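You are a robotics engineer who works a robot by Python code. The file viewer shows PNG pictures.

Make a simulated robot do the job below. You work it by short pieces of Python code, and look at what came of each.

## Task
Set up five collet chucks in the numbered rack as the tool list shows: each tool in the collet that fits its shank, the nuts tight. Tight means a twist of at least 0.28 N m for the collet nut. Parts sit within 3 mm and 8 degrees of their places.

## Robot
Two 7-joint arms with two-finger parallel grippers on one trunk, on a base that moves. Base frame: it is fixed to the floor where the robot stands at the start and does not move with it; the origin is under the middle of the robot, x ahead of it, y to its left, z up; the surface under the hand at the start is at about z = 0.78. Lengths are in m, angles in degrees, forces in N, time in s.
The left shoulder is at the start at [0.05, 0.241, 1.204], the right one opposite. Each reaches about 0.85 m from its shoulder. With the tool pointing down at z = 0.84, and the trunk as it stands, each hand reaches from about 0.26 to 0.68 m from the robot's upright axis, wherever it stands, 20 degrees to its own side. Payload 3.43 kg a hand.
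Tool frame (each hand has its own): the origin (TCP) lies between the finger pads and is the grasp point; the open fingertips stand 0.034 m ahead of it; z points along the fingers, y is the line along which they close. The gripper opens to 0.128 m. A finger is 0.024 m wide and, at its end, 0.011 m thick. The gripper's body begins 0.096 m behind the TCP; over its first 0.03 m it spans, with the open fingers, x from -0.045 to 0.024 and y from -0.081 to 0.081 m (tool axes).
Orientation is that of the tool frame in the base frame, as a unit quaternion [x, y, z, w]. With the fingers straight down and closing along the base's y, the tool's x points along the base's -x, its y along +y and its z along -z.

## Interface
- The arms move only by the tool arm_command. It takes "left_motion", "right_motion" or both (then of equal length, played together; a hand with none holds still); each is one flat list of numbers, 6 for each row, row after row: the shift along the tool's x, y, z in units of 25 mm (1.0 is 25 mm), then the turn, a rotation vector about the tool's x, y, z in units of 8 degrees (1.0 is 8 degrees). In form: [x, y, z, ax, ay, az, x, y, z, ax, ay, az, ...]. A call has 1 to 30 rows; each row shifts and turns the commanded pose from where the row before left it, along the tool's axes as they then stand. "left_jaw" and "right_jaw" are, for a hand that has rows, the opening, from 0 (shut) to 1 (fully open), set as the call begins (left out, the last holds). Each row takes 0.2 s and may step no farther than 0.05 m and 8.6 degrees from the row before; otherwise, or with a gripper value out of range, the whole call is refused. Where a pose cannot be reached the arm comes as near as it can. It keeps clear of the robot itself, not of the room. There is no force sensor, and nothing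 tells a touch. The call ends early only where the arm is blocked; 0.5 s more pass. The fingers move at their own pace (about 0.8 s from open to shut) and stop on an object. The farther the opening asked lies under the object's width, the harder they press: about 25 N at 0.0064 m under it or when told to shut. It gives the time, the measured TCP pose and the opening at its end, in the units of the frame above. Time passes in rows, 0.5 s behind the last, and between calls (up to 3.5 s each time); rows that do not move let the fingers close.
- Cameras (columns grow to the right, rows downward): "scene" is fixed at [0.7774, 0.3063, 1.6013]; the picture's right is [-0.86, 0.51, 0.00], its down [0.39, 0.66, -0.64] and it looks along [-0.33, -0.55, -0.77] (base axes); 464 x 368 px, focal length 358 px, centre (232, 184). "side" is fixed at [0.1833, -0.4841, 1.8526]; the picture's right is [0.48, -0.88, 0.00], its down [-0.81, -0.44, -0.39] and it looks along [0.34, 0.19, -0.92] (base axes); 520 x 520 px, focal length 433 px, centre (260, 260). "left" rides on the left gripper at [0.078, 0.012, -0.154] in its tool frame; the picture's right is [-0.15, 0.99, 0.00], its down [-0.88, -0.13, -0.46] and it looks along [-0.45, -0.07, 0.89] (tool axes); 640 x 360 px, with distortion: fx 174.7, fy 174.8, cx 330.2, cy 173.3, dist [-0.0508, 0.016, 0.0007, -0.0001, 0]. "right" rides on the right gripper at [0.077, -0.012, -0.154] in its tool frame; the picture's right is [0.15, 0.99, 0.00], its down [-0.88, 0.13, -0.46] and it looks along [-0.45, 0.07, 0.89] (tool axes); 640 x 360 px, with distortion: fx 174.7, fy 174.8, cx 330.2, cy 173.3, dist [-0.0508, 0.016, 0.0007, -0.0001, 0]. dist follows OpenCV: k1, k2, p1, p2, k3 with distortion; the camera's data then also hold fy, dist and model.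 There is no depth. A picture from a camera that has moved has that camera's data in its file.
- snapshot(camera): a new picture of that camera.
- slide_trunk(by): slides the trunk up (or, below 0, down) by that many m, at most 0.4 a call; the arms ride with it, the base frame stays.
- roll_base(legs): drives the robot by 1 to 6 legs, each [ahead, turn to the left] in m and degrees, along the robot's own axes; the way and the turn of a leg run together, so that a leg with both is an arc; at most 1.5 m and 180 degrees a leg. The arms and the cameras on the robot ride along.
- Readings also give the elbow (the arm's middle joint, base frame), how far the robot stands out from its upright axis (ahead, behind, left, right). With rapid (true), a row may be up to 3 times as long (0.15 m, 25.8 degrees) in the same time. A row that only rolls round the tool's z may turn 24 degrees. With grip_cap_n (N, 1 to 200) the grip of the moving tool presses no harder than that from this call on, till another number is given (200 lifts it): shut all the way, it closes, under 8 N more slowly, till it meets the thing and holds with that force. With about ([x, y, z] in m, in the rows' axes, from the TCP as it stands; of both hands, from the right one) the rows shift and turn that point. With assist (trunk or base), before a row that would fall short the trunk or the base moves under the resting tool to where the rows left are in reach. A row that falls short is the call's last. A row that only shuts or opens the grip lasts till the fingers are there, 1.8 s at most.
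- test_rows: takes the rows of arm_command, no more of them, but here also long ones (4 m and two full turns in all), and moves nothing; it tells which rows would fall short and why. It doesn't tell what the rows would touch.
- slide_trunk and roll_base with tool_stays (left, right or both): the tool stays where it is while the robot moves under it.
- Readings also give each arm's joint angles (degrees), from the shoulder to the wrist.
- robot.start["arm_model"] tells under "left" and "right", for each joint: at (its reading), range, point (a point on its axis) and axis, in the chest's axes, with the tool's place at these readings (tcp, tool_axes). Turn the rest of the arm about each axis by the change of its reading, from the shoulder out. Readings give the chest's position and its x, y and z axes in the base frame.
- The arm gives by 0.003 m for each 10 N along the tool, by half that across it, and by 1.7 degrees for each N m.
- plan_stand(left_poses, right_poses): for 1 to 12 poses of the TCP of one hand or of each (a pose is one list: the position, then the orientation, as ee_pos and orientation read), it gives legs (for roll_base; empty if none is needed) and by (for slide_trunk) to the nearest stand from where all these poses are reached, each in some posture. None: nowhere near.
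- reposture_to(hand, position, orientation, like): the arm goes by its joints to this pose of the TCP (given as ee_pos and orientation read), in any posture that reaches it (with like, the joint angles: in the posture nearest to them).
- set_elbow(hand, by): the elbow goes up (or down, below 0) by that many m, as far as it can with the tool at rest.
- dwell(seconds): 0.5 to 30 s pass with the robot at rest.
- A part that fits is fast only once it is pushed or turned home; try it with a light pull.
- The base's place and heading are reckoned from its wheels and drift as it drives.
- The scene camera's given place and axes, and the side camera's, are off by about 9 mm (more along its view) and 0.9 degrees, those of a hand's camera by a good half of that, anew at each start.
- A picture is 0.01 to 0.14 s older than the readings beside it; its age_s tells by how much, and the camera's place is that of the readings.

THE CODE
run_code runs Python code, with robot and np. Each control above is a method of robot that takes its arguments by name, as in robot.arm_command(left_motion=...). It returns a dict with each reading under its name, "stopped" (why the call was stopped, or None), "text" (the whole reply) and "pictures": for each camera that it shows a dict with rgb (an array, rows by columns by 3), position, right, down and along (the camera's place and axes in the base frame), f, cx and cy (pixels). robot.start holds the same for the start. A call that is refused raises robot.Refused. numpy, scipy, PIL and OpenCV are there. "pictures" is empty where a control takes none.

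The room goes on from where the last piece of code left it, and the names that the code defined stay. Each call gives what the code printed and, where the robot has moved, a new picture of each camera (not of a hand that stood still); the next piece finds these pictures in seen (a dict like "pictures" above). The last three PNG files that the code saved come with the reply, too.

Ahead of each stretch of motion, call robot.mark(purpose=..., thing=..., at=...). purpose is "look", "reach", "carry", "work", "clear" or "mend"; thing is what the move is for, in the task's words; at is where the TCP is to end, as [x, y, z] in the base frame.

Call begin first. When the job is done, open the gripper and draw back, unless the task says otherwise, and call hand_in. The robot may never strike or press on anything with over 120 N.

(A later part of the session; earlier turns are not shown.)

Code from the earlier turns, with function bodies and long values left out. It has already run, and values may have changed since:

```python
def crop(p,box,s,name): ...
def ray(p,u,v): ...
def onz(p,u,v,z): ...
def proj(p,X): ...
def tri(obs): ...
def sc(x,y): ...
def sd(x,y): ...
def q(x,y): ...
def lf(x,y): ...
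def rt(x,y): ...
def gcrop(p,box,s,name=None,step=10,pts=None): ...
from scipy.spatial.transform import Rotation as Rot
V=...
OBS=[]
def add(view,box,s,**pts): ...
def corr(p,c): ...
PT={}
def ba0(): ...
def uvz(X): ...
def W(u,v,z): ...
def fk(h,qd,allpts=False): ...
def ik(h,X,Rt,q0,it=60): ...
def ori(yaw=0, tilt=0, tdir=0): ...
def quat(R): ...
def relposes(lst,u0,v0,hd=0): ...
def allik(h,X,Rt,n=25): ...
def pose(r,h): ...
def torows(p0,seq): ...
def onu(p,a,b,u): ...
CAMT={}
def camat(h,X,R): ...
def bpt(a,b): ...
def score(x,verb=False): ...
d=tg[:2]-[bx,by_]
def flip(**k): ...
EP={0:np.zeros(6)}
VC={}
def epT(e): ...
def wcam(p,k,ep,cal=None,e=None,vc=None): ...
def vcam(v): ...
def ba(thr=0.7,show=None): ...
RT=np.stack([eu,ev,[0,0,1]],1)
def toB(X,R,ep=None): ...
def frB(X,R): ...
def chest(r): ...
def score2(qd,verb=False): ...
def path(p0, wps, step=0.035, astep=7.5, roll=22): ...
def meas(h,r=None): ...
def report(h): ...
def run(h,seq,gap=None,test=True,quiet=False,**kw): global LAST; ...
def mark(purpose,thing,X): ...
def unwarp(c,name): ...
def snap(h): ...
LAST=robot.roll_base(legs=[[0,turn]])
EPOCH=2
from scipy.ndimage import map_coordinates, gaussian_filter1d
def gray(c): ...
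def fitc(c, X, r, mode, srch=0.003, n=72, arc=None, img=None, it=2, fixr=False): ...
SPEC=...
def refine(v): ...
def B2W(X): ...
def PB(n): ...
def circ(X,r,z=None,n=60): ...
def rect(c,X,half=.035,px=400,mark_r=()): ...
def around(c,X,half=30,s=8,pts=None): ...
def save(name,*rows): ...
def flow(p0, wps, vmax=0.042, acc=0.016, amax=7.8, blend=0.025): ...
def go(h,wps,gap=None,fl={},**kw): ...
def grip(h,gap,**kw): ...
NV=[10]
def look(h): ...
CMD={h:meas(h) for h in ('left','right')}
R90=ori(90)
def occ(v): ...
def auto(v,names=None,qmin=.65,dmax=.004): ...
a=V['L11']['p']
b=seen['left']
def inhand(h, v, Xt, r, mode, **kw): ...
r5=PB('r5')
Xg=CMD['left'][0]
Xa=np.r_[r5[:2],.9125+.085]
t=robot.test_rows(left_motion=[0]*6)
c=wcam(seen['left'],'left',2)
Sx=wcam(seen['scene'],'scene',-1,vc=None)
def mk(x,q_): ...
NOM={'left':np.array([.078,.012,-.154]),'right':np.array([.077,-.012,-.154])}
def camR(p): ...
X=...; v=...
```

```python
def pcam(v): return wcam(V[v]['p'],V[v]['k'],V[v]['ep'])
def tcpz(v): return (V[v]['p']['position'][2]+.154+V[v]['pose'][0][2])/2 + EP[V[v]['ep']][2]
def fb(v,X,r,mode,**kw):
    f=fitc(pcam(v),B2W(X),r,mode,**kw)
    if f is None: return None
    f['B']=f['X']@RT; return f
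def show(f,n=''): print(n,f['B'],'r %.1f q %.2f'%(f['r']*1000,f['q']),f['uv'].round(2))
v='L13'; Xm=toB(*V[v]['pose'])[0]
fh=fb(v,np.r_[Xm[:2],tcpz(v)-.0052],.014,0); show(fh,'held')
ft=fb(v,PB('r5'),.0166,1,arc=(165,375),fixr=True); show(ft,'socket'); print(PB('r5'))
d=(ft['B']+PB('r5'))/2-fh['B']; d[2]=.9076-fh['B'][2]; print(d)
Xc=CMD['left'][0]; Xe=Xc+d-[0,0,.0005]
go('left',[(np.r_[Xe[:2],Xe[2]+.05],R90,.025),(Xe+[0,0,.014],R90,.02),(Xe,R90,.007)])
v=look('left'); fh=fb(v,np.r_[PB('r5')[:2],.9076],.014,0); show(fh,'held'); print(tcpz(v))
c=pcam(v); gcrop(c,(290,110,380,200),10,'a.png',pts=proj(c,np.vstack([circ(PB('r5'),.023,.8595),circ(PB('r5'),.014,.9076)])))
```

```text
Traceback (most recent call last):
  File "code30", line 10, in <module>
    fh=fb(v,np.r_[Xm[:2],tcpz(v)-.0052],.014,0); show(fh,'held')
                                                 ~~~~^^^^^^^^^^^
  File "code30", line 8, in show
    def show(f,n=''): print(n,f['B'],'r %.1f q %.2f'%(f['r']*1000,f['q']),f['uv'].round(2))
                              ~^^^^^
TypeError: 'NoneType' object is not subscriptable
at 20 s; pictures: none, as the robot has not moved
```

```python
def tcpz(v): return (V[v]['p']['position'][2]-.1536+V[v]['pose'][0][2])/2 + EP[V[v]['ep']][2]
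v='L13'; Xm=toB(*V[v]['pose'])[0]
fh=fb(v,np.r_[Xm[:2],tcpz(v)-.0052],.014,0); show(fh,'held')
ft=fb(v,PB('r5'),.0166,1,arc=(165,375),fixr=True); show(ft,'socket'); print(PB('r5'))
d=(ft['B']+PB('r5'))/2-fh['B']; d[2]=.9076-fh['B'][2]; print(d); assert np.linalg.norm(d[:2])<.005
Xc=CMD['left'][0]; Xe=Xc+d-[0,0,.0005]
go('left',[(np.r_[Xe[:2],Xe[2]+.05],R90,.025),(Xe+[0,0,.014],R90,.02),(Xe,R90,.007)])
v=look('left'); fh=fb(v,np.r_[PB('r5')[:2],.9076],.014,0); show(fh,'held'); print(tcpz(v))
c=pcam(v); gcrop(c,(290,110,380,200),10,'a.png',pts=proj(c,np.vstack([circ(PB('r5'),.023,.8595),circ(PB('r5'),.014,.9076)])))
```

```text
held [ 0.4986 -0.3812  0.9941] r 13.8 q 1.00 [330.9  176.91]
socket [ 0.5012 -0.3801  0.859 ] r 16.6 q 0.79 [329.21 139.21]
[ 0.5006 -0.3801  0.859 ]
[ 0.0023  0.0011 -0.0865]
left at [ 0.5021 -0.3798  0.9156] err mm [-0.8 -0.7  5.1] rot [-0.09  0.12  0.06] gap 0.0316 q [100.7, -7.4, -114.8, 72.4, -70.6, 69.0, 5.3] t 21.8 stopped None
held [ 0.5021 -0.3785  0.9076] r 14.1 q 1.00 [330.89 176.9 ]
0.9155490151230562
at 22 s; pictures: scene, left, side, a.png
```

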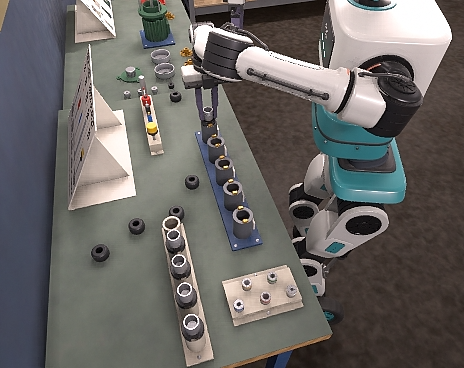

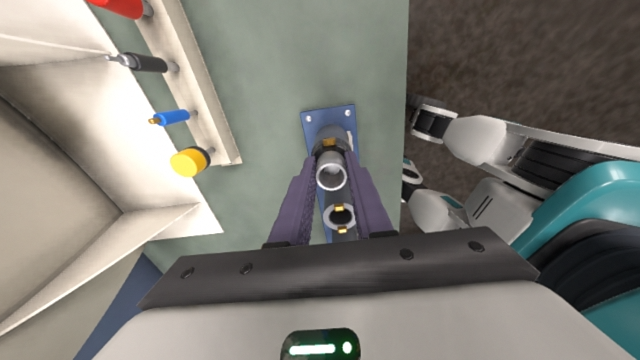

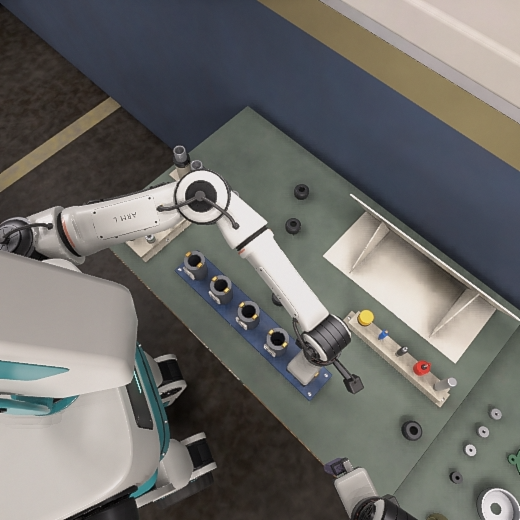

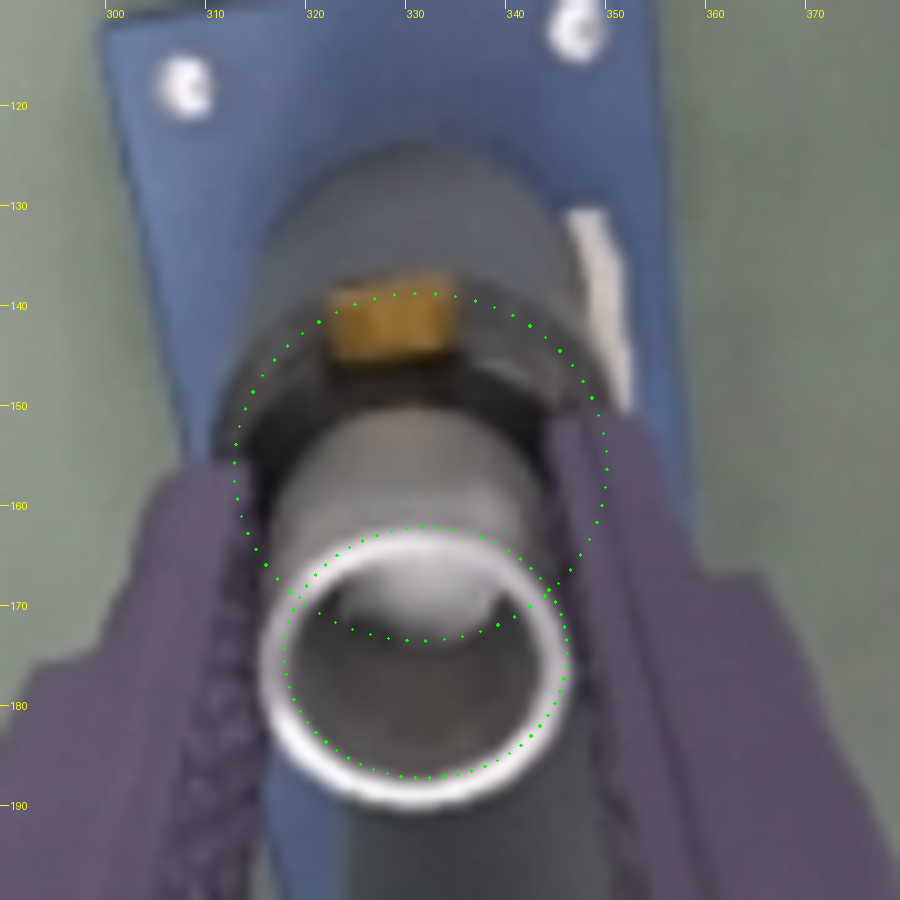

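```python
mark('clear','collet chuck',CMD['left'][0])
grip('left',.052)
v=look('left'); fh=fb(v,np.r_[PB('r5')[:2],.9076],.014,0); show(fh,'chuck'); print(tcpz(v))
c=pcam(v); gcrop(c,(290,110,380,200),10,'a.png',pts=proj(c,np.vstack([circ(PB('r5'),.014,.9076)])))
Rn=snap('right'); c=wcam(Rn,'right',2)
save('b.png',[around(c,PB('r5')+[0,0,.015],35,14,np.vstack([circ(PB('r5'),.016,.9076),circ(PB('r5'),.023,.8595)]))])
```

```text
left at [ 0.5022 -0.3791  0.9118] err mm [-0.7  0.   1.3] rot [-0.09  0.12  0.06] gap 0.0526 q [100.5, -7.4, -115.0, 72.5, -70.9, 68.7, 5.4] t 22.8 stopped None
chuck [ 0.5031 -0.3782  0.9076] r 14.1 q 1.00 [331.29 178.34]
0.9118990151230563
at 23 s; pictures: scene, left, side, a.png, b.png
```

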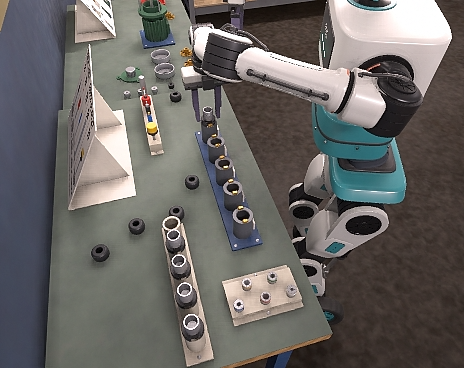

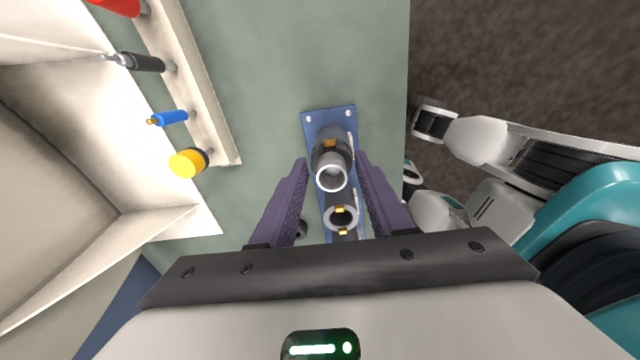

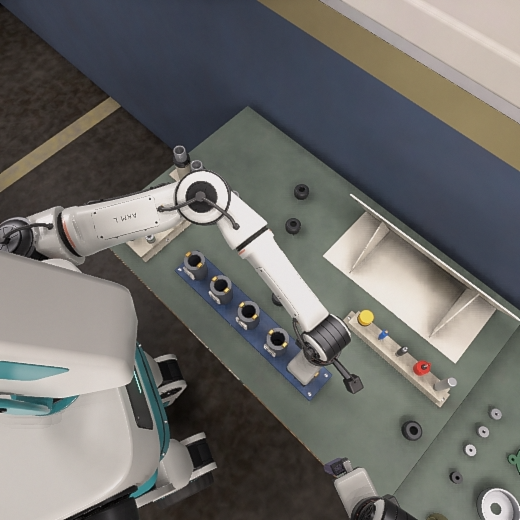

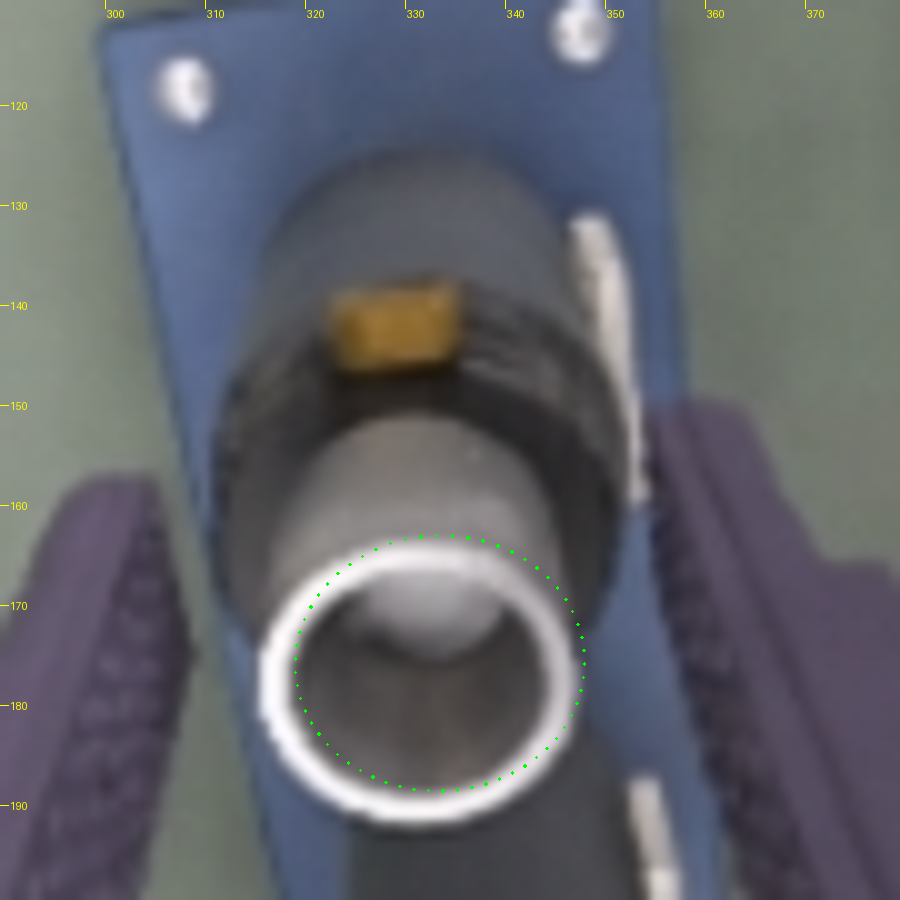

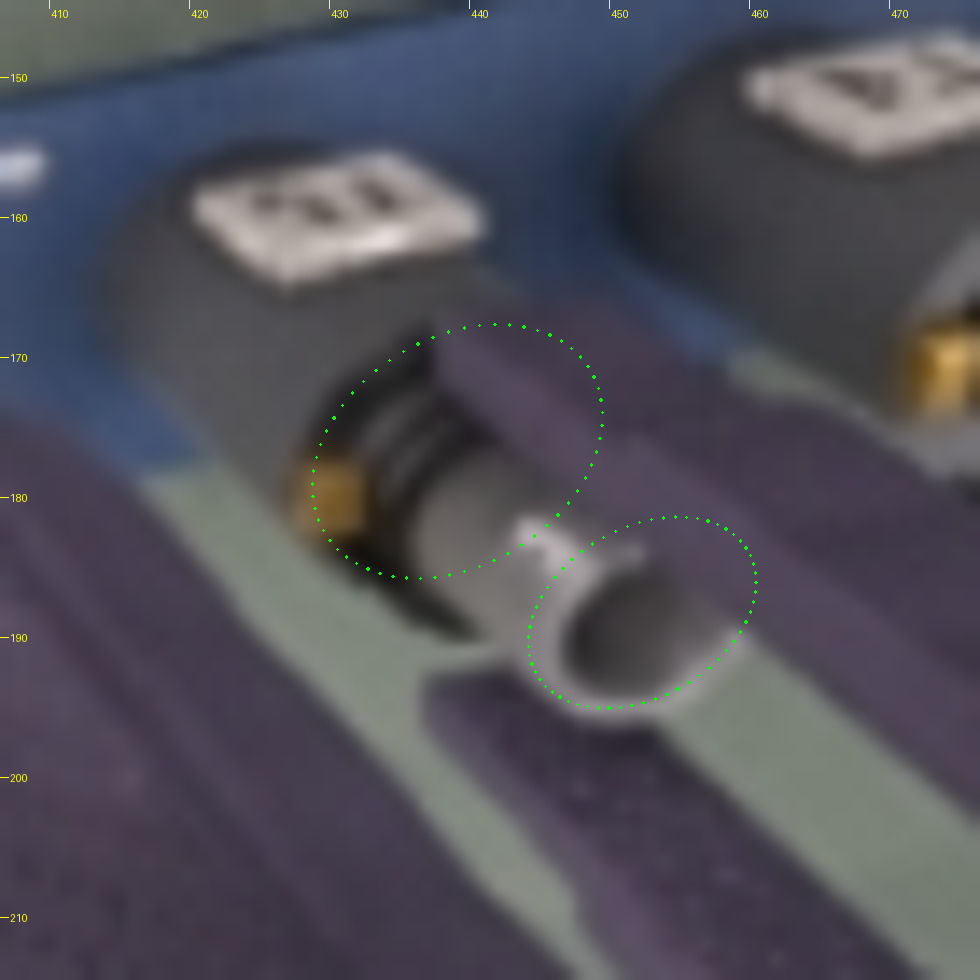

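```python
for n in ('sLF','sLB','sRF','sRB'): SPEC[n]=(.0038,-1)
for v in ('S','D','L0','R0','L1','R1','L2','L3','L4','R4'):
    c=vcam(v)
    for i,o in enumerate(OBS):
        if o[0]==v and o[1][0]=='s':
            f=fitc(c,onz(c,o[2],o[3],PT[o[1]][2]),*SPEC[o[1]],srch=.002)
            if f and f['q']>.7: OBS[i]=(v,o[1],*f['uv'],.2); print(v,o[1],round(f['r']*1000,1),(f['uv']-o[2:4]).round(1),end='; ')
print()
del SPEC['c5']; PT['h5']=B2W(np.r_[PB('r5')[:2],.908]); SPEC['h5']=(.014,0); R5=SPEC.pop('r5')
for v in ('L13','L14'): auto(v,['sRF','sRB','r4','r3','nD'],dmax=.005)
auto('L15',['sRF','sRB','r4','r3','h5'],dmax=.005); auto('L12',[n for n in SPEC]); auto('L11',['sLB','sLF'])
V['R15']=dict(p=Rn,k='right',ep=2); auto('R15',['sRF','sLF','nC','nD'])
f=fitc(vcam('R15'),PT['h5'],.014,0,arc=(200,400),fixr=True); print(f['q'],f['X']@RT); OBS.append(('R15','h5',*f['uv'],.3))
f=fitc(wcam(seen['scene'],'scene',-1),PT['h5'],.014,0); print(f['q'],f['X']@RT); OBS.append(('S','h5',*f['uv'],.2))
ba(show=['L13','L14','L15','R15'])
print(PB('h5'),PB('r5'))
for v in VC: print(v,(VC[v][:3]*1000).round(1),np.degrees(VC[v][3:]).round(2))
```

```text
S sLF 4.4 [0.1 0.2]; S sLB 3.8 [-0.   0.3]; S sRB 3.4 [0.1 0.1]; D sRB 4.1 [0.2 0. ]; D sRF 4.0 [0.1 0.3]; L0 sLF 3.4 [0.  0.2]; L0 sLB 3.7 [0.2 0.1]; L0 sRF 3.5 [0.2 0.1]; R0 sRF 3.9 [0.3 0.4]; L1 sRF 3.5 [0.  0.1]; L1 sRB 3.9 [ 0.1 -0. ]; R1 sRF 3.8 [-0.1 -0.2]; R1 sRB 3.5 [-0.2 -0.2]; L2 sRB 4.2 [0.2 0.2]; L3 sRB 4.1 [0.2 0.3]; L3 sLB 3.5 [0.3 0.5]; L4 sLB 4.0 [ 0.2 -0.1]; R4 sRF 3.9 [ 0.1 -0. ]; R4 sLF 3.8 [0.  0.1]; 
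L13 [('sRF', [0.4, 0.4]), ('r3', [1.0, 1.2])]
L14 [('sRF', [-0.3, 0.4]), ('sRB', [-0.9, 0.4])]
L15 [('sRF', [1.1, 0.5]), ('sRB', [0.4, 0.4]), ('r4', [1.0, 1.9]), ('h5', [2.4, 1.7])]
L12 [('r1', [0.9, -0.9]), ('r2', [0.7, -0.9]), ('nA', [1.0, -0.7]), ('nB', [0.8, -0.6]), ('nC', [0.6, -0.7]), ('sLB', [0.3, -0.1])]
L11 [('sLB', [-0.4, 0.5])]
R15 [('sRF', [-0.5, -0.9]), ('sLF', [0.0, -0.4]), ('nD', [-0.5, -0.5])]
0.75 [ 0.5025 -0.3799  0.908 ]
0.5416666666666666 [ 0.5019 -0.3815  0.908 ]
L13 rms 0.08 []
L14 rms 0.04 []
L15 rms 0.08 []
R15 rms 0.04 []
scene [ 4.1 -3.5 -6.6] [0.2  0.19 0.16] +- [1.4 1.4 1.3]
side [4.  0.1 2.3] [ 0.36 -0.37 -0.29] +- [1.8 1.9 1.3]
left [-0.2 -5.2  7. ] [-0.04  0.24 -0.49] +- [0.4 0.7 0.9]
right [-0.5  3.3 -8.9] [ 0.14 -0.01  0.25] +- [0.7 0.9 1. ]
ep 1 [ 8.1 11.8  0.2] [-0.08 -0.    1.24]
ep 2 [ 6.4  7.3 -0.1] [0.03 0.04 0.72]
[ 0.5019 -0.379   0.91  ] [ 0.5003 -0.3791  0.8601]
L0 [0.1 0.1 0.3] [-0.06  0.04  0.04]
R0 [-0.1 -0.2 -0.3] [ 0.03  0.05 -0.02]
L1 [-0.  -0.2 -0.3] [ 0.03 -0.02  0.  ]
R1 [-0.1 -0.   0.1] [ 0.03 -0.04  0.  ]
L2 [0.1 0.3 0. ] [-0.05  0.02 -0.01]
L3 [-0.6 -0.2  0. ] [ 0.02 -0.1  -0.12]
L4 [-0.1 -0.5 -0.4] [ 0.09 -0.01  0.02]
R4 [-0.   0.2  0.1] [-0.04 -0.02  0.03]
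L11 [ 0.   0.4 -0. ] [-0.04  0.04  0.06]
L12 [0.4 0.3 0.1] [-0.02  0.04  0.04]
L13 [ 0.1 -0.1  0.1] [ 0.01  0.02 -0.03]
L14 [-0.5  0.  -0. ] [-0.   -0.05 -0.02]
L15 [ 0.4 -0.3  0.3] [ 0.02  0.03 -0.01]
R15 [ 0.1  0.1 -0. ] [-0.01  0.01  0.01]
at 23 s; pictures: none, as the robot has not moved
```

```python
def slot(v,C):
    c=pcam(v); an=np.radians(np.linspace(235,305,141)); out=[]
    for r in (.0205,.0215):
        uv=proj(c,B2W(np.stack([C[0]+r*np.cos(an),C[1]+r*np.sin(an),np.full(141,C[2]-.048)],1)))
        I=map_coordinates(gray(c),[uv[:,1],uv[:,0]],order=3); g=gaussian_filter1d(I,3,order=1)
        a,b=np.degrees(an[g[:70].argmax()]),np.degrees(an[70+g[70:].argmin()]); out.append(((a+b)/2-270,b-a))
    return np.array(out)
print(slot('L11',fb('L11',PB('c5'),.014,0)['B']))
def reach_chuck(n):
    C=PB(n); Xg=np.r_[C[:2],.9125]; X0=CMD['left'][0]
    mark('reach','collet chuck',Xg)
    go('left',[(np.r_[X0[:2],.972],R90,.03),(np.r_[C[:2],.972],R90),(Xg,R90,.022)])
    v=look('left'); f=fb(v,C,.014,0); show(f,n); print('slot',slot(v,f['B']).round(1).tolist(),'off',(f['B']-meas('left')[0])*1000)
    save('a.png',[around(pcam(v),C,50,6),rect(pcam(v),np.r_[f['B'][:2],.86],px=600)])
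    auto(v); return v,f
v,f=reach_chuck('c4')
```

```text
[[ 0.5 47. ]
 [ 0.5 45. ]]
left at [0.678  0.0429 0.9137] err mm [ 0.2 -0.2  1.2] rot [-0.05 -0.05 -0.  ] gap 0.0526 q [106.3, 63.1, -121.4, 97.9, -84.8, 72.4, -36.5] t 26.7 stopped None
c4 [0.6769 0.0445 0.9085] r 14.0 q 1.00 [330.02 177.  ]
slot [[1.2, 46.5], [1.2, 44.5]] off [-1.1743  1.6483 -5.2307]
L16 [('r1', [-1.0, 0.6]), ('c4', [-0.9, 1.4]), ('nA', [1.3, 0.5]), ('nB', [0.1, 0.2]), ('nC', [-0.6, 0.3]), ('kw', [-1.6, 1.2]), ('kg', [-1.5, 1.1]), ('ko', [-1.4, 1.7]), ('kr', [-1.4, 1.8]), ('sLB', [-1.0, 1.0])]
at 27 s; pictures: scene, left, side, a.png
```

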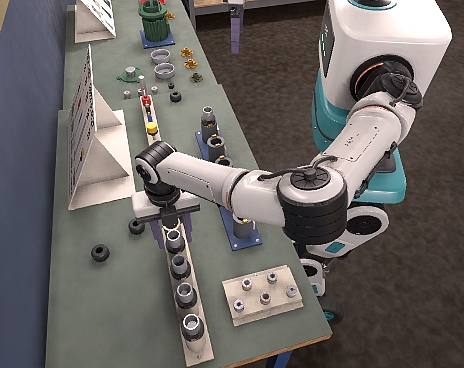

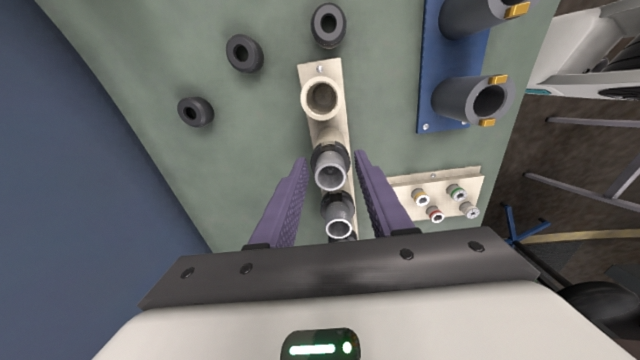

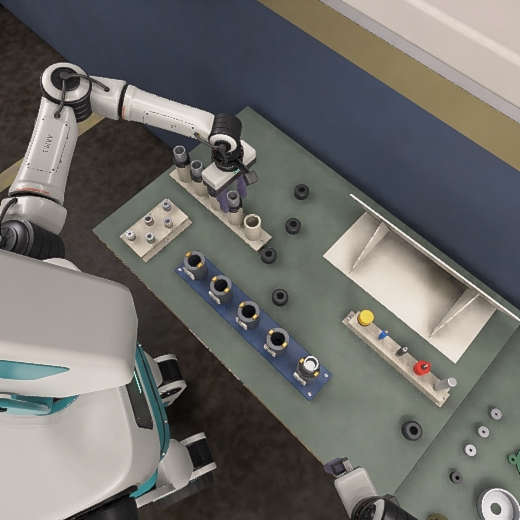

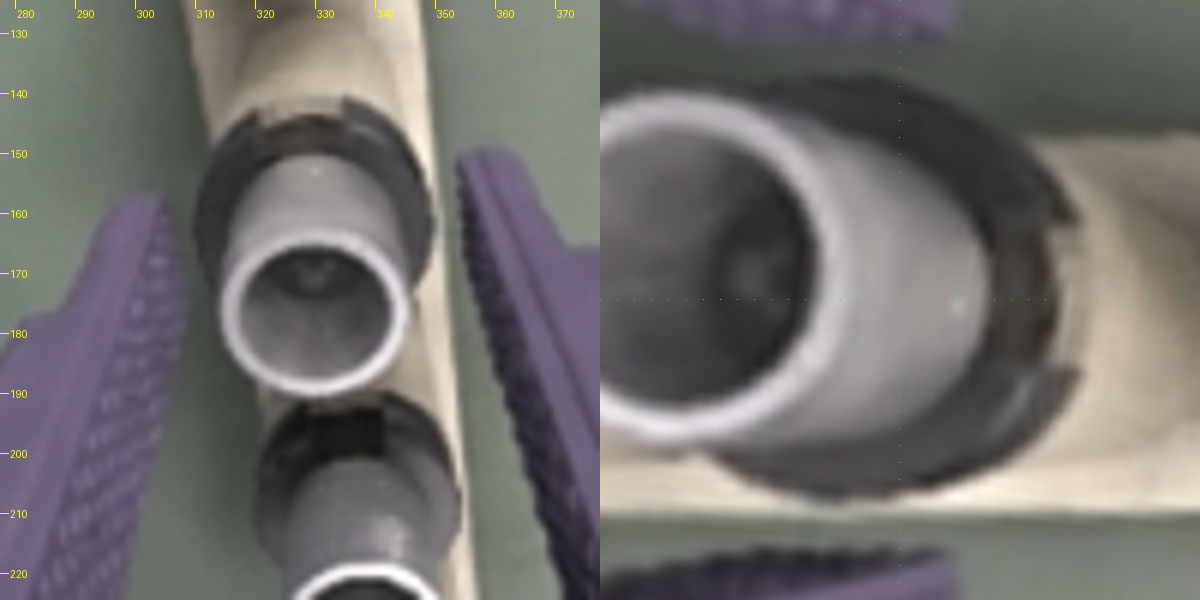

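```python
def look(h):
    NV[0]+=1; v=h[0].upper()+str(NV[0]); V[v]=dict(p=snap(h),k=h,ep=EPOCH,pose=pose(LAST,h),cmd=CMD[h]); return v
def place_chuck(n,i):
    grip('left',.022,quiet=True); print('gap',LAST['left_finger_gap']); assert .029<LAST['left_finger_gap']<.034
    SPEC.pop(n); rr=PB('r%d'%i); Xg=CMD['left'][0]; Xe=np.r_[rr[:2]+[.0008,0],.9125]
    mark('carry','collet chuck',Xe)
    go('left',[(Xg+[0,0,.085],R90,.03),(Xe+[0,0,.085],R90),(Xe+[0,0,.014],R90,.022),(Xe,R90,.007)],fl=dict(blend=.015))
    v=look('left'); c=pcam(v); fh=fb(v,np.r_[rr[:2],.91],.014,0); show(fh,'held'); print(tcpz(v))
    gcrop(c,(290,115,375,200),7,'b.png'); SPEC.pop('r%d'%i); return v
place_chuck('c4',4)
```

```text
gap 0.0314
left at [ 0.4997 -0.2836  0.9146] err mm [-1.3  0.6  2.1] rot [-0.07  0.11 -0.  ] gap 0.0224 q [102.4, 10.4, -113.5, 97.2, -79.8, 67.7, 13.7] t 31.4 stopped None
held [ 0.4988 -0.281   0.91  ] r 15.5 q 0.21 [330.96 179.97]
0.9140439864287748
at 31 s; pictures: scene, left, side, b.png
```

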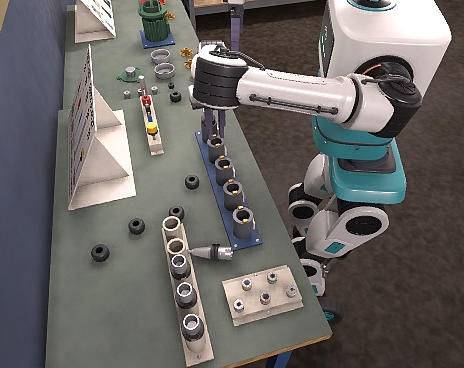

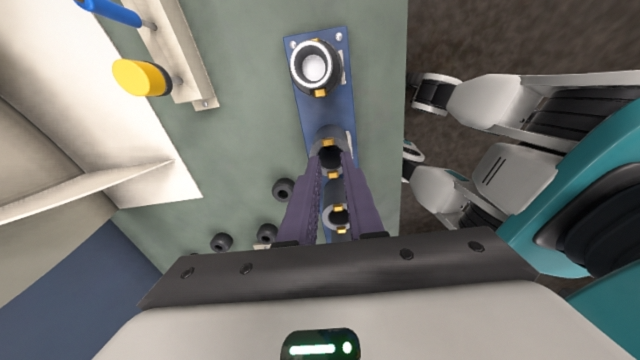

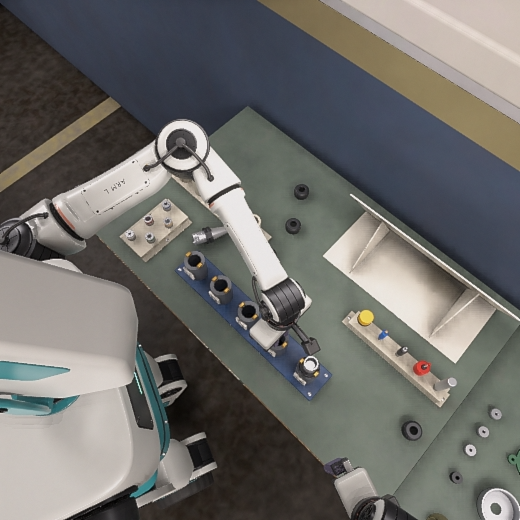

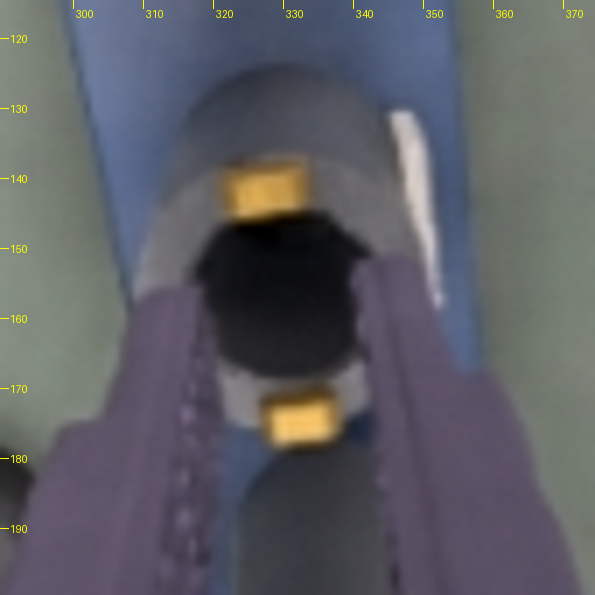

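```python
Sx=wcam(seen['scene'],'scene',-1); Dx=wcam(seen['side'],'side',-1); Rx=wcam(snap('right'),'right',2)
gcrop(Sx,(160,215,260,290),12,'a.png',step=5)
gcrop(Dx,(170,205,250,275),13,'b.png',step=5)
gcrop(Rx,(520,100,640,240),8,'c.png')
for n in ('c1','c2','c3','kw','kb','kg','ko','kr','nA','nB','nC'):
    f=fitc(Sx,PT[n],*SPEC[n]); print(n,((f['X']-PT[n])*1000).round(1),round(f['q'],2),end='; ')
```

```text
c1 [-0.1  0.1  0. ] 1.0; c2 [-0.1 -0.2  0. ] 1.0; c3 [-0.1  0.   0. ] 0.99; kw [-0.1  0.4  0. ] 0.79; kb [-0.   0.1  0. ] 0.85; kg [-0.   0.1  0. ] 0.86; ko [ 0.1 -0.1  0. ] 0.88; kr [-0.  -0.2  0. ] 0.71; nA [-0.2  0.2  0. ] 0.93; nB [-0.2 -0.4  0. ] 0.99; nC [ 0.4 -0.3  0. ] 0.97;
at 31 s; pictures: a.png, b.png, c.png
```

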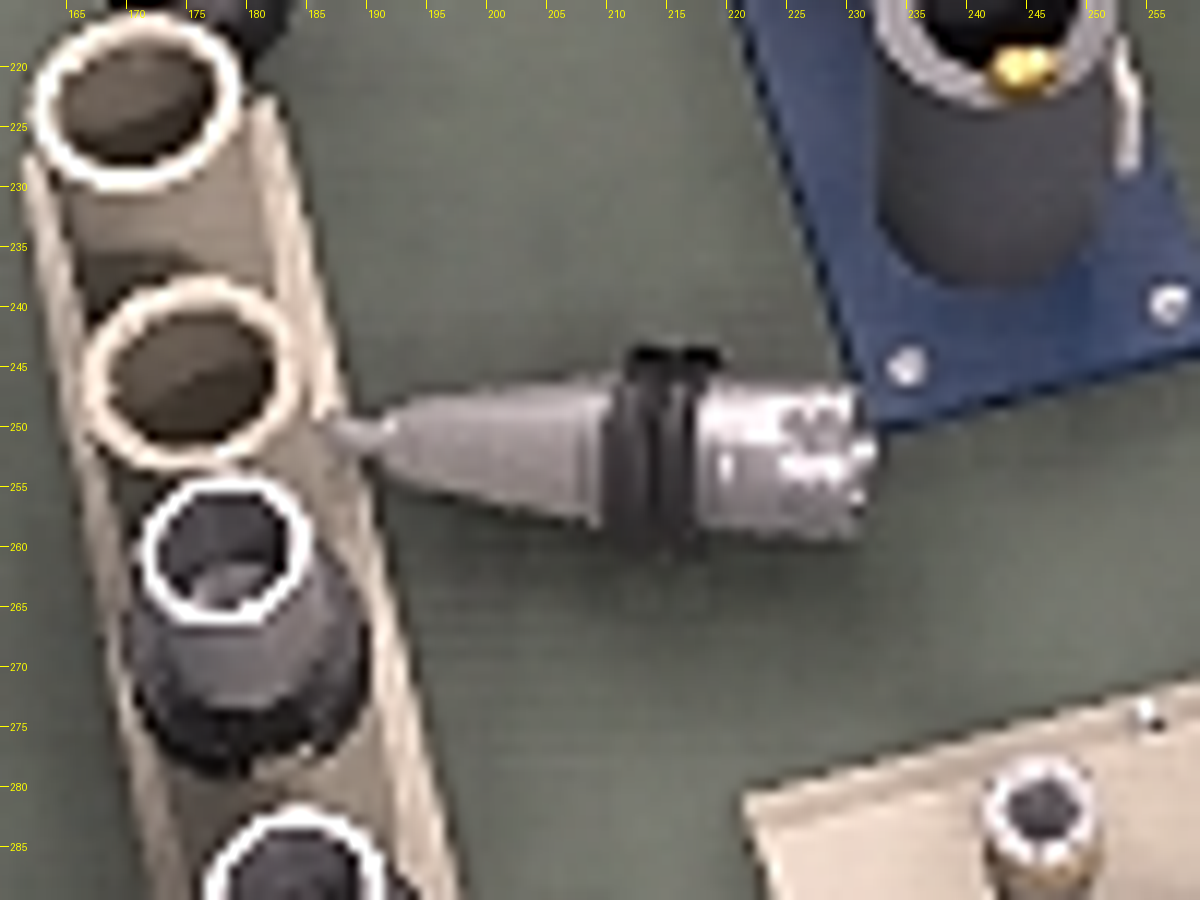

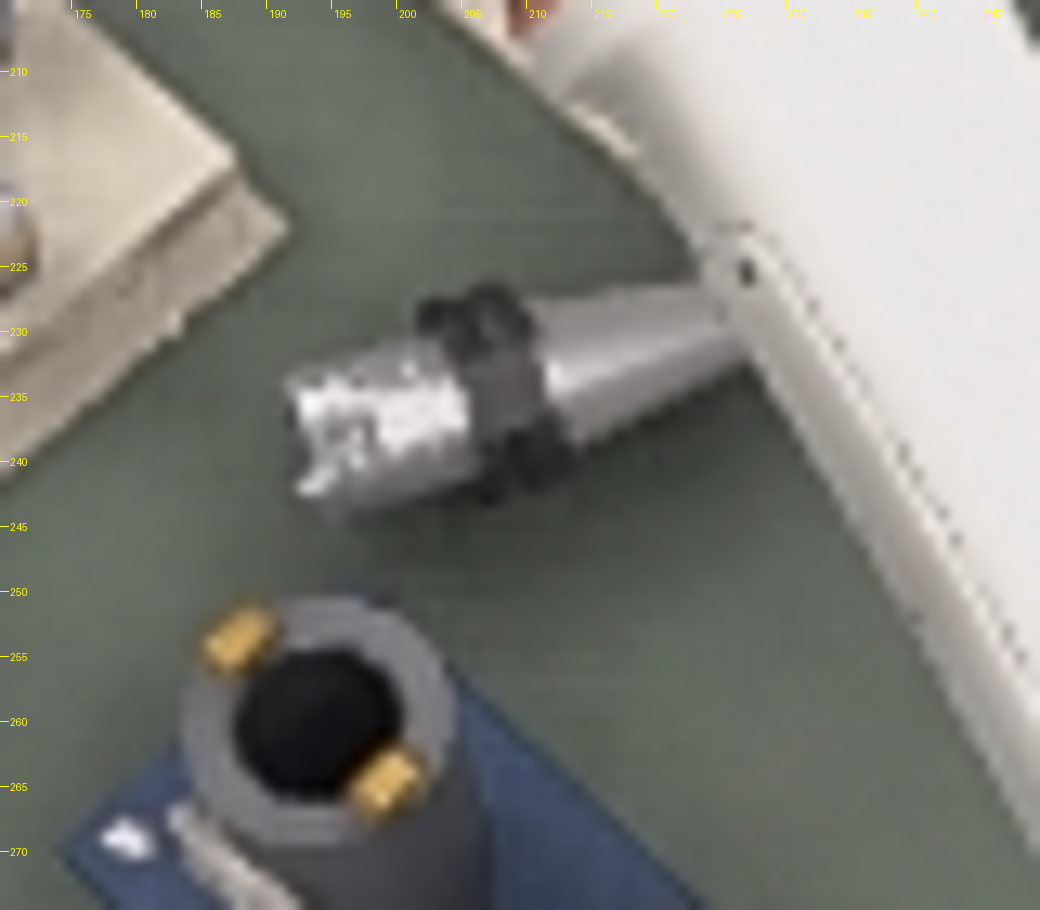

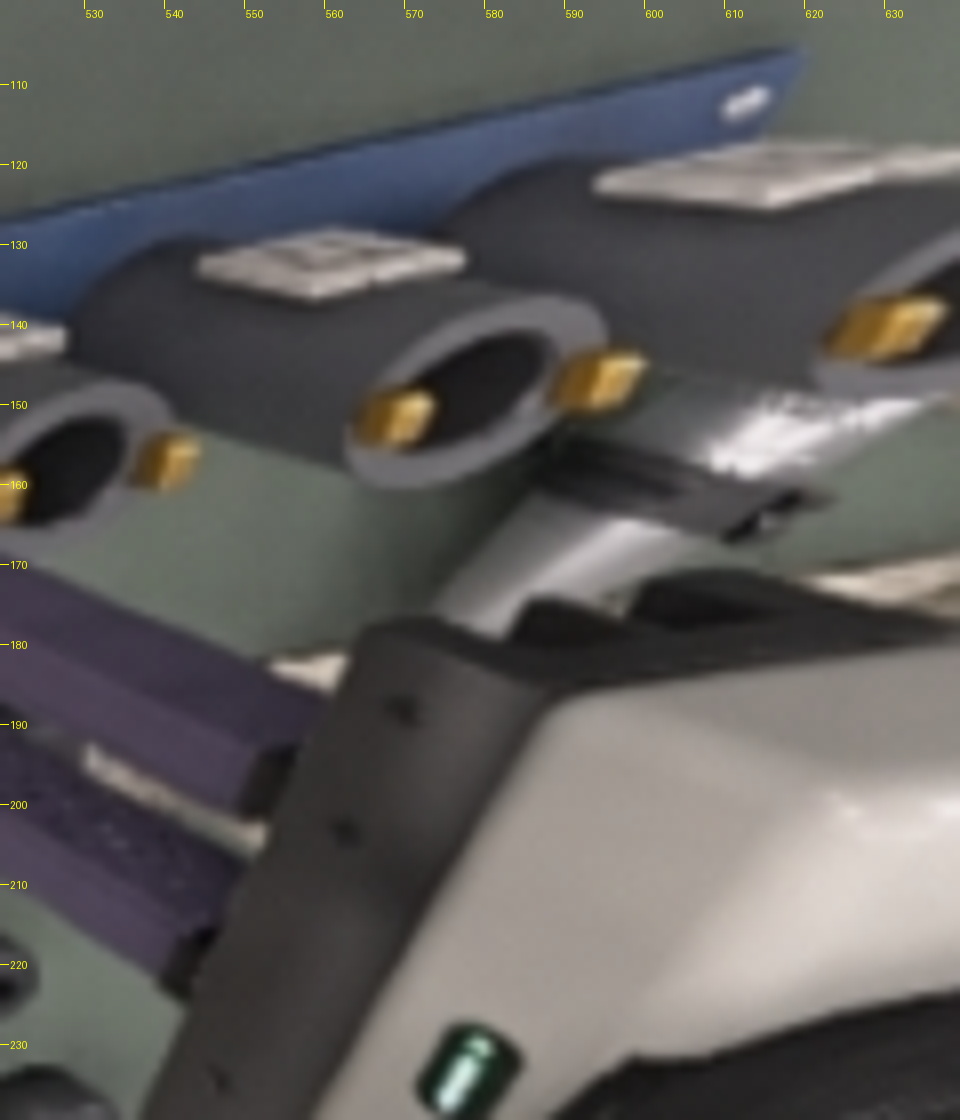

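```python
def s_(x,y): return (Sx,160+x/12-.5,215+y/12-.5)
def d_(x,y): return (Dx,170+x/13-.5,205+y/13-.5)
N_,e=tri([s_(852,462),d_(305,447)]); F_,e2=tri([s_(655,452),d_(497,393)]); print(N_@RT,e,F_@RT,e2,np.linalg.norm(N_-F_))
print(onz(*s_(325,428),.792)@RT,onz(*s_(325,428),.80)@RT)
PROF=[(0,.016),(.032,.016),(.032,.023),(.048,.023),(.05,.0159),(.098,.009),(.121,.0055)]
def chuckpts(N,a,n=40):
    a=a/np.linalg.norm(a); e1=np.cross(a,[0,0,1.]) if abs(a[2])<.9 else np.cross(a,[0,1.,0]); e1/=np.linalg.norm(e1); e2=np.cross(e1,a); t=np.linspace(0,2*np.pi,n)[:,None]
    return np.vstack([N+a*s+r*(np.cos(t)*e1+np.sin(t)*e2) for s,r in PROF])
NB=N_@RT; T_=onz(*s_(325,428),.792)@RT; aB=(T_-NB)/np.linalg.norm(T_-NB); print(aB,np.linalg.norm(T_-NB))
pts=B2W(chuckpts(NB,aB))
gcrop(Sx,(180,230,240,275),18,'a.png',step=5,pts=proj(Sx,pts))
gcrop(Dx,(180,215,240,255),18,'b.png',step=5,pts=proj(Dx,pts))
gcrop(Rx,(560,130,640,190),13,'c.png',pts=proj(Rx,pts))
```

```text
[0.5486 0.0701 0.8087] [array([0.2, 0. ]), array([ 0.2, -0.1])] [0.5868 0.0536 0.8024] [array([0.4, 0. ]), array([ 0.3, -0.2])] 0.0421285335252145
[0.6539 0.0229 0.792 ] [0.654  0.0277 0.8   ]
[ 0.9032 -0.4045 -0.1436] 0.11658469631975035
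at 31 s; pictures: a.png, b.png, c.png
```

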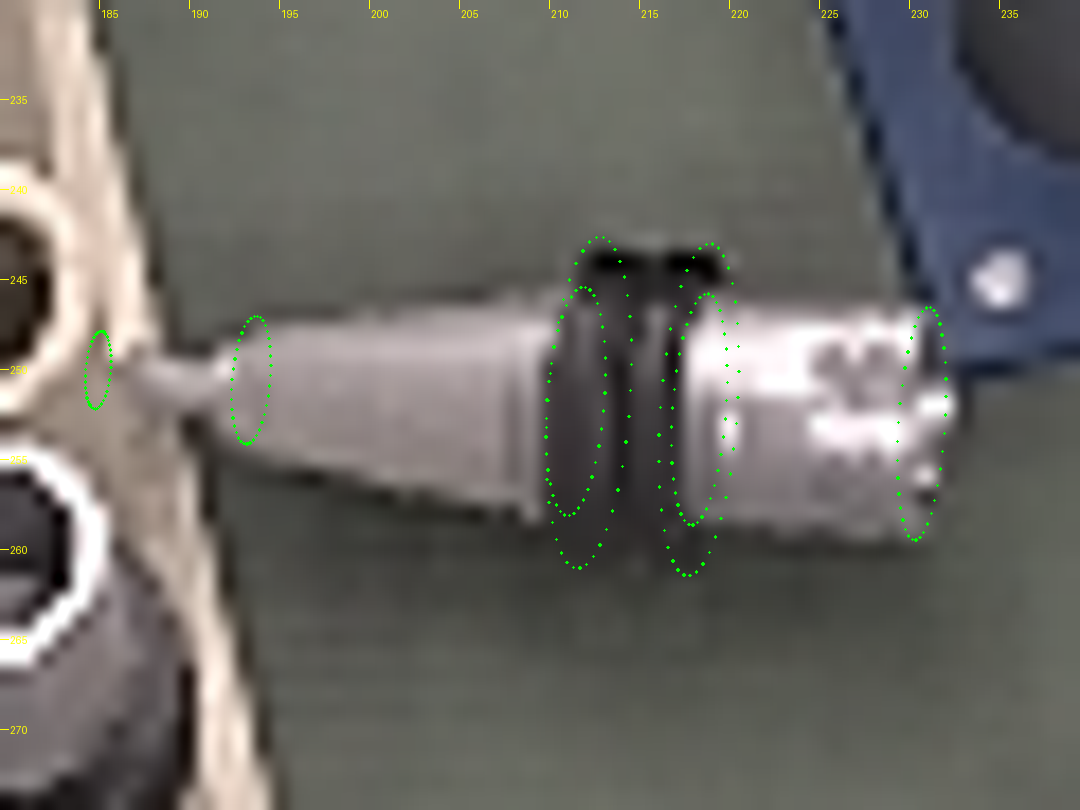

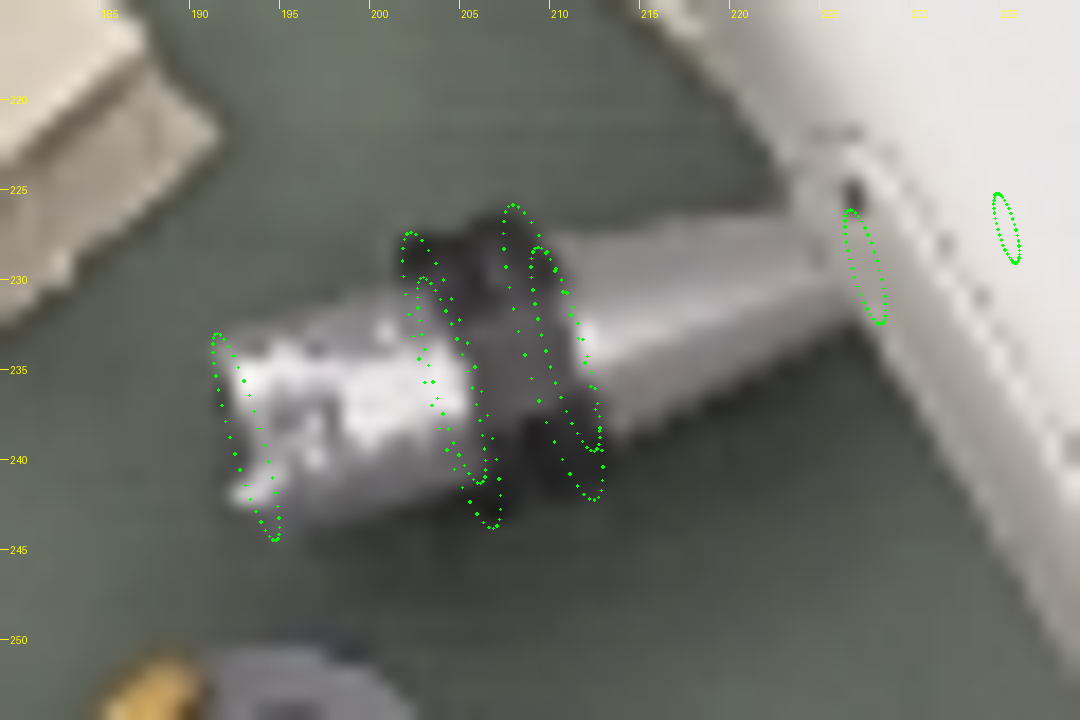

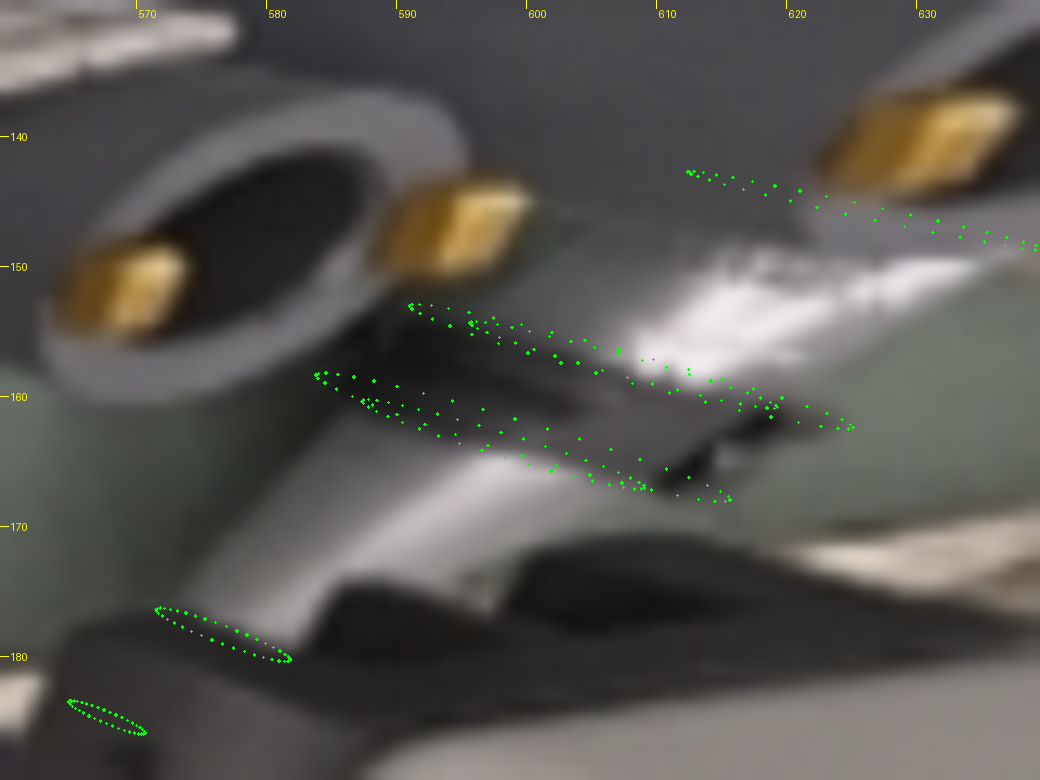

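```python
lB=np.cross([0,0,1],aB); lB/=np.linalg.norm(lB); nB_=np.cross(aB,lB)
Cf=np.stack([aB,lB,nB_],1)
def plan_rec(al,roll,s0=.012):
    al=np.radians(al); z=np.cos(al)*aB-np.sin(al)*nB_; x=-np.sin(al)*aB-np.cos(al)*nB_; Rp=np.stack([x,np.cross(z,x),z],1)
    G=NB+aB*s0; Xp=G-z*.022
    m=np.radians(90+roll); mm=np.array([np.cos(m),np.sin(m),0]); Ct=np.stack([[0,0,-1.],np.cross([0,0,1],mm),mm],1)
    Rf=Ct@Cf.T@Rp; Gf=np.r_[PB('r4')[:2]+[.0008,0],.91-s0]; return Xp,Rp,Gf-Rf[:,2]*.022,Rf
def fingers(X,R,gap):
    p=[[x,s*(gap/2+t),z] for x in (-.012,0,.012) for s in (-1,1) for z in np.linspace(-.096,.034,27) for t in (0,.011 if z>.005 else .022)]
    p+=[[x,y,z] for x in (-.045,.024) for y in np.linspace(-.1,.1,21) for z in (-.096,-.13,-.16)]+[[.1,.012,-.15]]
    return X+np.array(p)@R.T
def clear(Pn,cyl):
    return min(np.hypot(np.maximum(0,np.linalg.norm(Pn[:,:2]-c[:2],axis=1)-r),np.maximum(0,Pn[:,2]-zt)).min() for c,r,zt in cyl)
for al in (42,50):
    Xp,Rp,Xf,Rf=plan_rec(al,28)
    Pn=fingers(Xp,Rp,.048); print(al,Xp,'minz',Pn[:,2].min(),'clear',clear(Pn,[(PB('r1'),.027,.868)]+[(PB(k),.012,.817) for k in ('ko','kg','kr')]))
    X0=CMD['left'][0]; pre=Xp-Rp[:,2]*.05+[0,0,.05]
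    key=[(X0+[0,0,.07],R90),(np.array([.54,-.1,.99]),R90@Rot.from_rotvec(Rot.from_matrix(R90.T@Rp).as_rotvec()*.5).as_matrix()),(pre,Rp),(Xp,Rp),(Xp+[-.004,0,.13],Rp),(np.array([.55,-.1,1.03]),Rp@Rot.from_rotvec(Rot.from_matrix(Rp.T@Rf).as_rotvec()*.5).as_matrix()),(Xf+[0,0,.11],Rf),(Xf,Rf)]
    print(robot.test_rows(left_motion=torows(CMD['left'],key))['text'])
```

```text
42 [0.5466 0.071  0.8239] minz 0.7901194378272822 clear 0.011259179359214642
left hand would fall short: row 3, 4, 5, 6 (row 3: joint 4 at its end (1 is at the shoulder); short by 0.167 m and 49.0 degrees; another posture of the arm reaches the last pose; with assist the robot looks for a place from which the rows are in reach)
50 [0.5489 0.07   0.8257] minz 0.7905002737577548 clear 0.011255374744452411
left hand would fall short: row 3, 4, 5, 6 (row 3: joint 4 at its end (1 is at the shoulder); short by 0.143 m and 43.0 degrees; another posture of the arm reaches the last pose; with assist the robot looks for a place from which the rows are in reach)
at 31 s; pictures: scene, side
```

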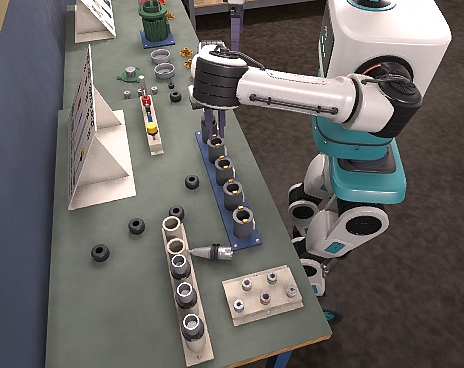

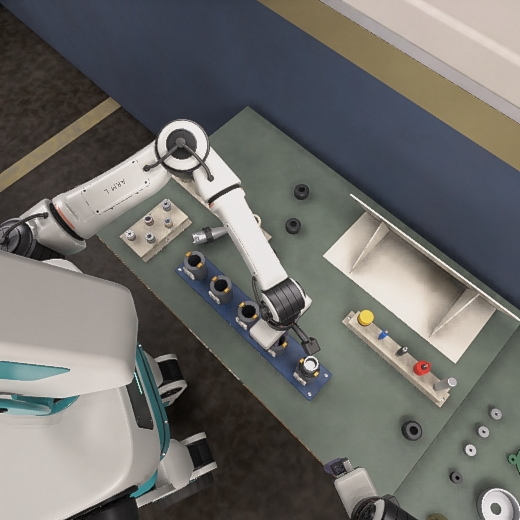

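```python
def mixR(A,B,t): return A@Rot.from_rotvec(Rot.from_matrix(A.T@B).as_rotvec()*t).as_matrix()
ch,Rb=chest(LAST)
def simq(h,seq,q0=None):
    qd=np.array(LAST[h+'_joint angles'] if q0 is None else q0); out=[]
    for X,R in seq:
        qd,e=ik(h,Rb.T@(X-ch),Rb.T@R,qd,60); out.append(np.r_[qd,e*1000])
    return np.array(out).round()
for al in (50,55,60):
    Xp,Rp,Xf,Rf=plan_rec(al,28)
    X0=CMD['left'][0]; pre=Xp+[0,0,.06]
    key=[(X0+[0,0,.06],R90),(np.array([.58,-.1,.98]),mixR(R90,Rp,.5)),(Xp+[.03,0,.11],mixR(R90,Rp,.9)),(pre,Rp),(Xp,Rp),(Xp+[0,0,.05],Rp),(Xp+[.02,-.01,.15],mixR(Rp,Rf,.15)),(np.array([.57,-.1,1.03]),mixR(Rp,Rf,.5)),(Xf+[0,0,.10],Rf),(Xf,Rf)]
    print(al,robot.test_rows(left_motion=torows(CMD['left'],key))['text']); print(simq('left',key))
```

```text
50 left hand would fall short: row 4, 7 (row 4: joint 4 at its end (1 is at the shoulder); short by 0.039 m and 8.0 degrees; another posture of the arm reaches the last pose; with assist the robot looks for a place from which the rows are in reach)
[[ 108.   12. -109.   98.  -74.   73.   12.    0.]
 [ 118.   44. -120.  127.  -98.   75.  -43.    0.]
 [ 126.  105. -139.  143. -128.   69. -125.    4.]
 [ 119.  113. -146.  143. -142.   58. -136.   13.]
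 [  99.   96. -146.  137. -163.   44. -109.    0.]
 [ 101.  105. -135.  143. -147.   51. -125.    3.]
 [ 112.  105. -113.  143. -108.   68. -121.    0.]
 [ 116.   73. -111.  135.  -95.   59.  -49.    0.]
 [  90.   41. -100.  141. -146.   63.   74.    0.]
 [  64.   42.  -97.  134. -163.   61.   68.   21.]]
55 left hand would fall short: row 10 (row 10: joint 5 at its end (1 is at the shoulder); short by 0.042 m and 0.0 degrees; another posture of the arm reaches the last pose; with assist the robot looks for a place from which the rows are in reach)
[[ 108.   12. -109.   98.  -74.   73.   12.    0.]
 [ 116.   45. -119.  125.  -95.   75.  -47.    0.]
 [ 125.  100. -135.  141. -121.   71. -124.    0.]
 [ 118.  106. -143.  143. -134.   61. -134.    0.]
 [ 104.   94. -146.  136. -151.   48. -116.    0.]
 [ 108.  102. -137.  142. -137.   57. -129.    0.]
 [ 119.  102. -119.  139. -102.   72. -124.    0.]
 [ 121.   74. -118.  133.  -88.   54.  -58.    0.]
 [  86.   43. -101.  143. -157.   62.   77.    2.]
 [  34.   42.  -72.  135. -163.   60.   48.   57.]]
60 left hand would fall short: row 9, 10 (row 9: joint 4 at its end (1 is at the shoulder); short by 0.047 m and 20.0 degrees; another posture of the arm reaches the last pose; with assist the robot looks for a place from which the rows are in reach)
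[[ 108.   12. -109.   98.  -74.   73.   12.    0.]
 [ 115.   46. -117.  123.  -92.   76.  -50.    0.]
 [ 122.   95. -131.  137. -114.   72. -124.    0.]
 [ 116.  100. -138.  140. -127.   63. -133.    0.]
 [ 107.   90. -146.  134. -140.   51. -120.    0.]
 [ 114.   98. -139.  140. -129.   61. -131.    0.]
 [ 125.   99. -123.  134.  -96.   75. -126.    0.]
 [ 126.   76. -124.  130.  -80.   50.  -67.    0.]
 [  70.   46.  -91.  143. -163.   63.   70.   20.]
 [  -1.   26.  -38.  134. -163.   56.   11.   42.]]
at 31 s; pictures: scene, side
```

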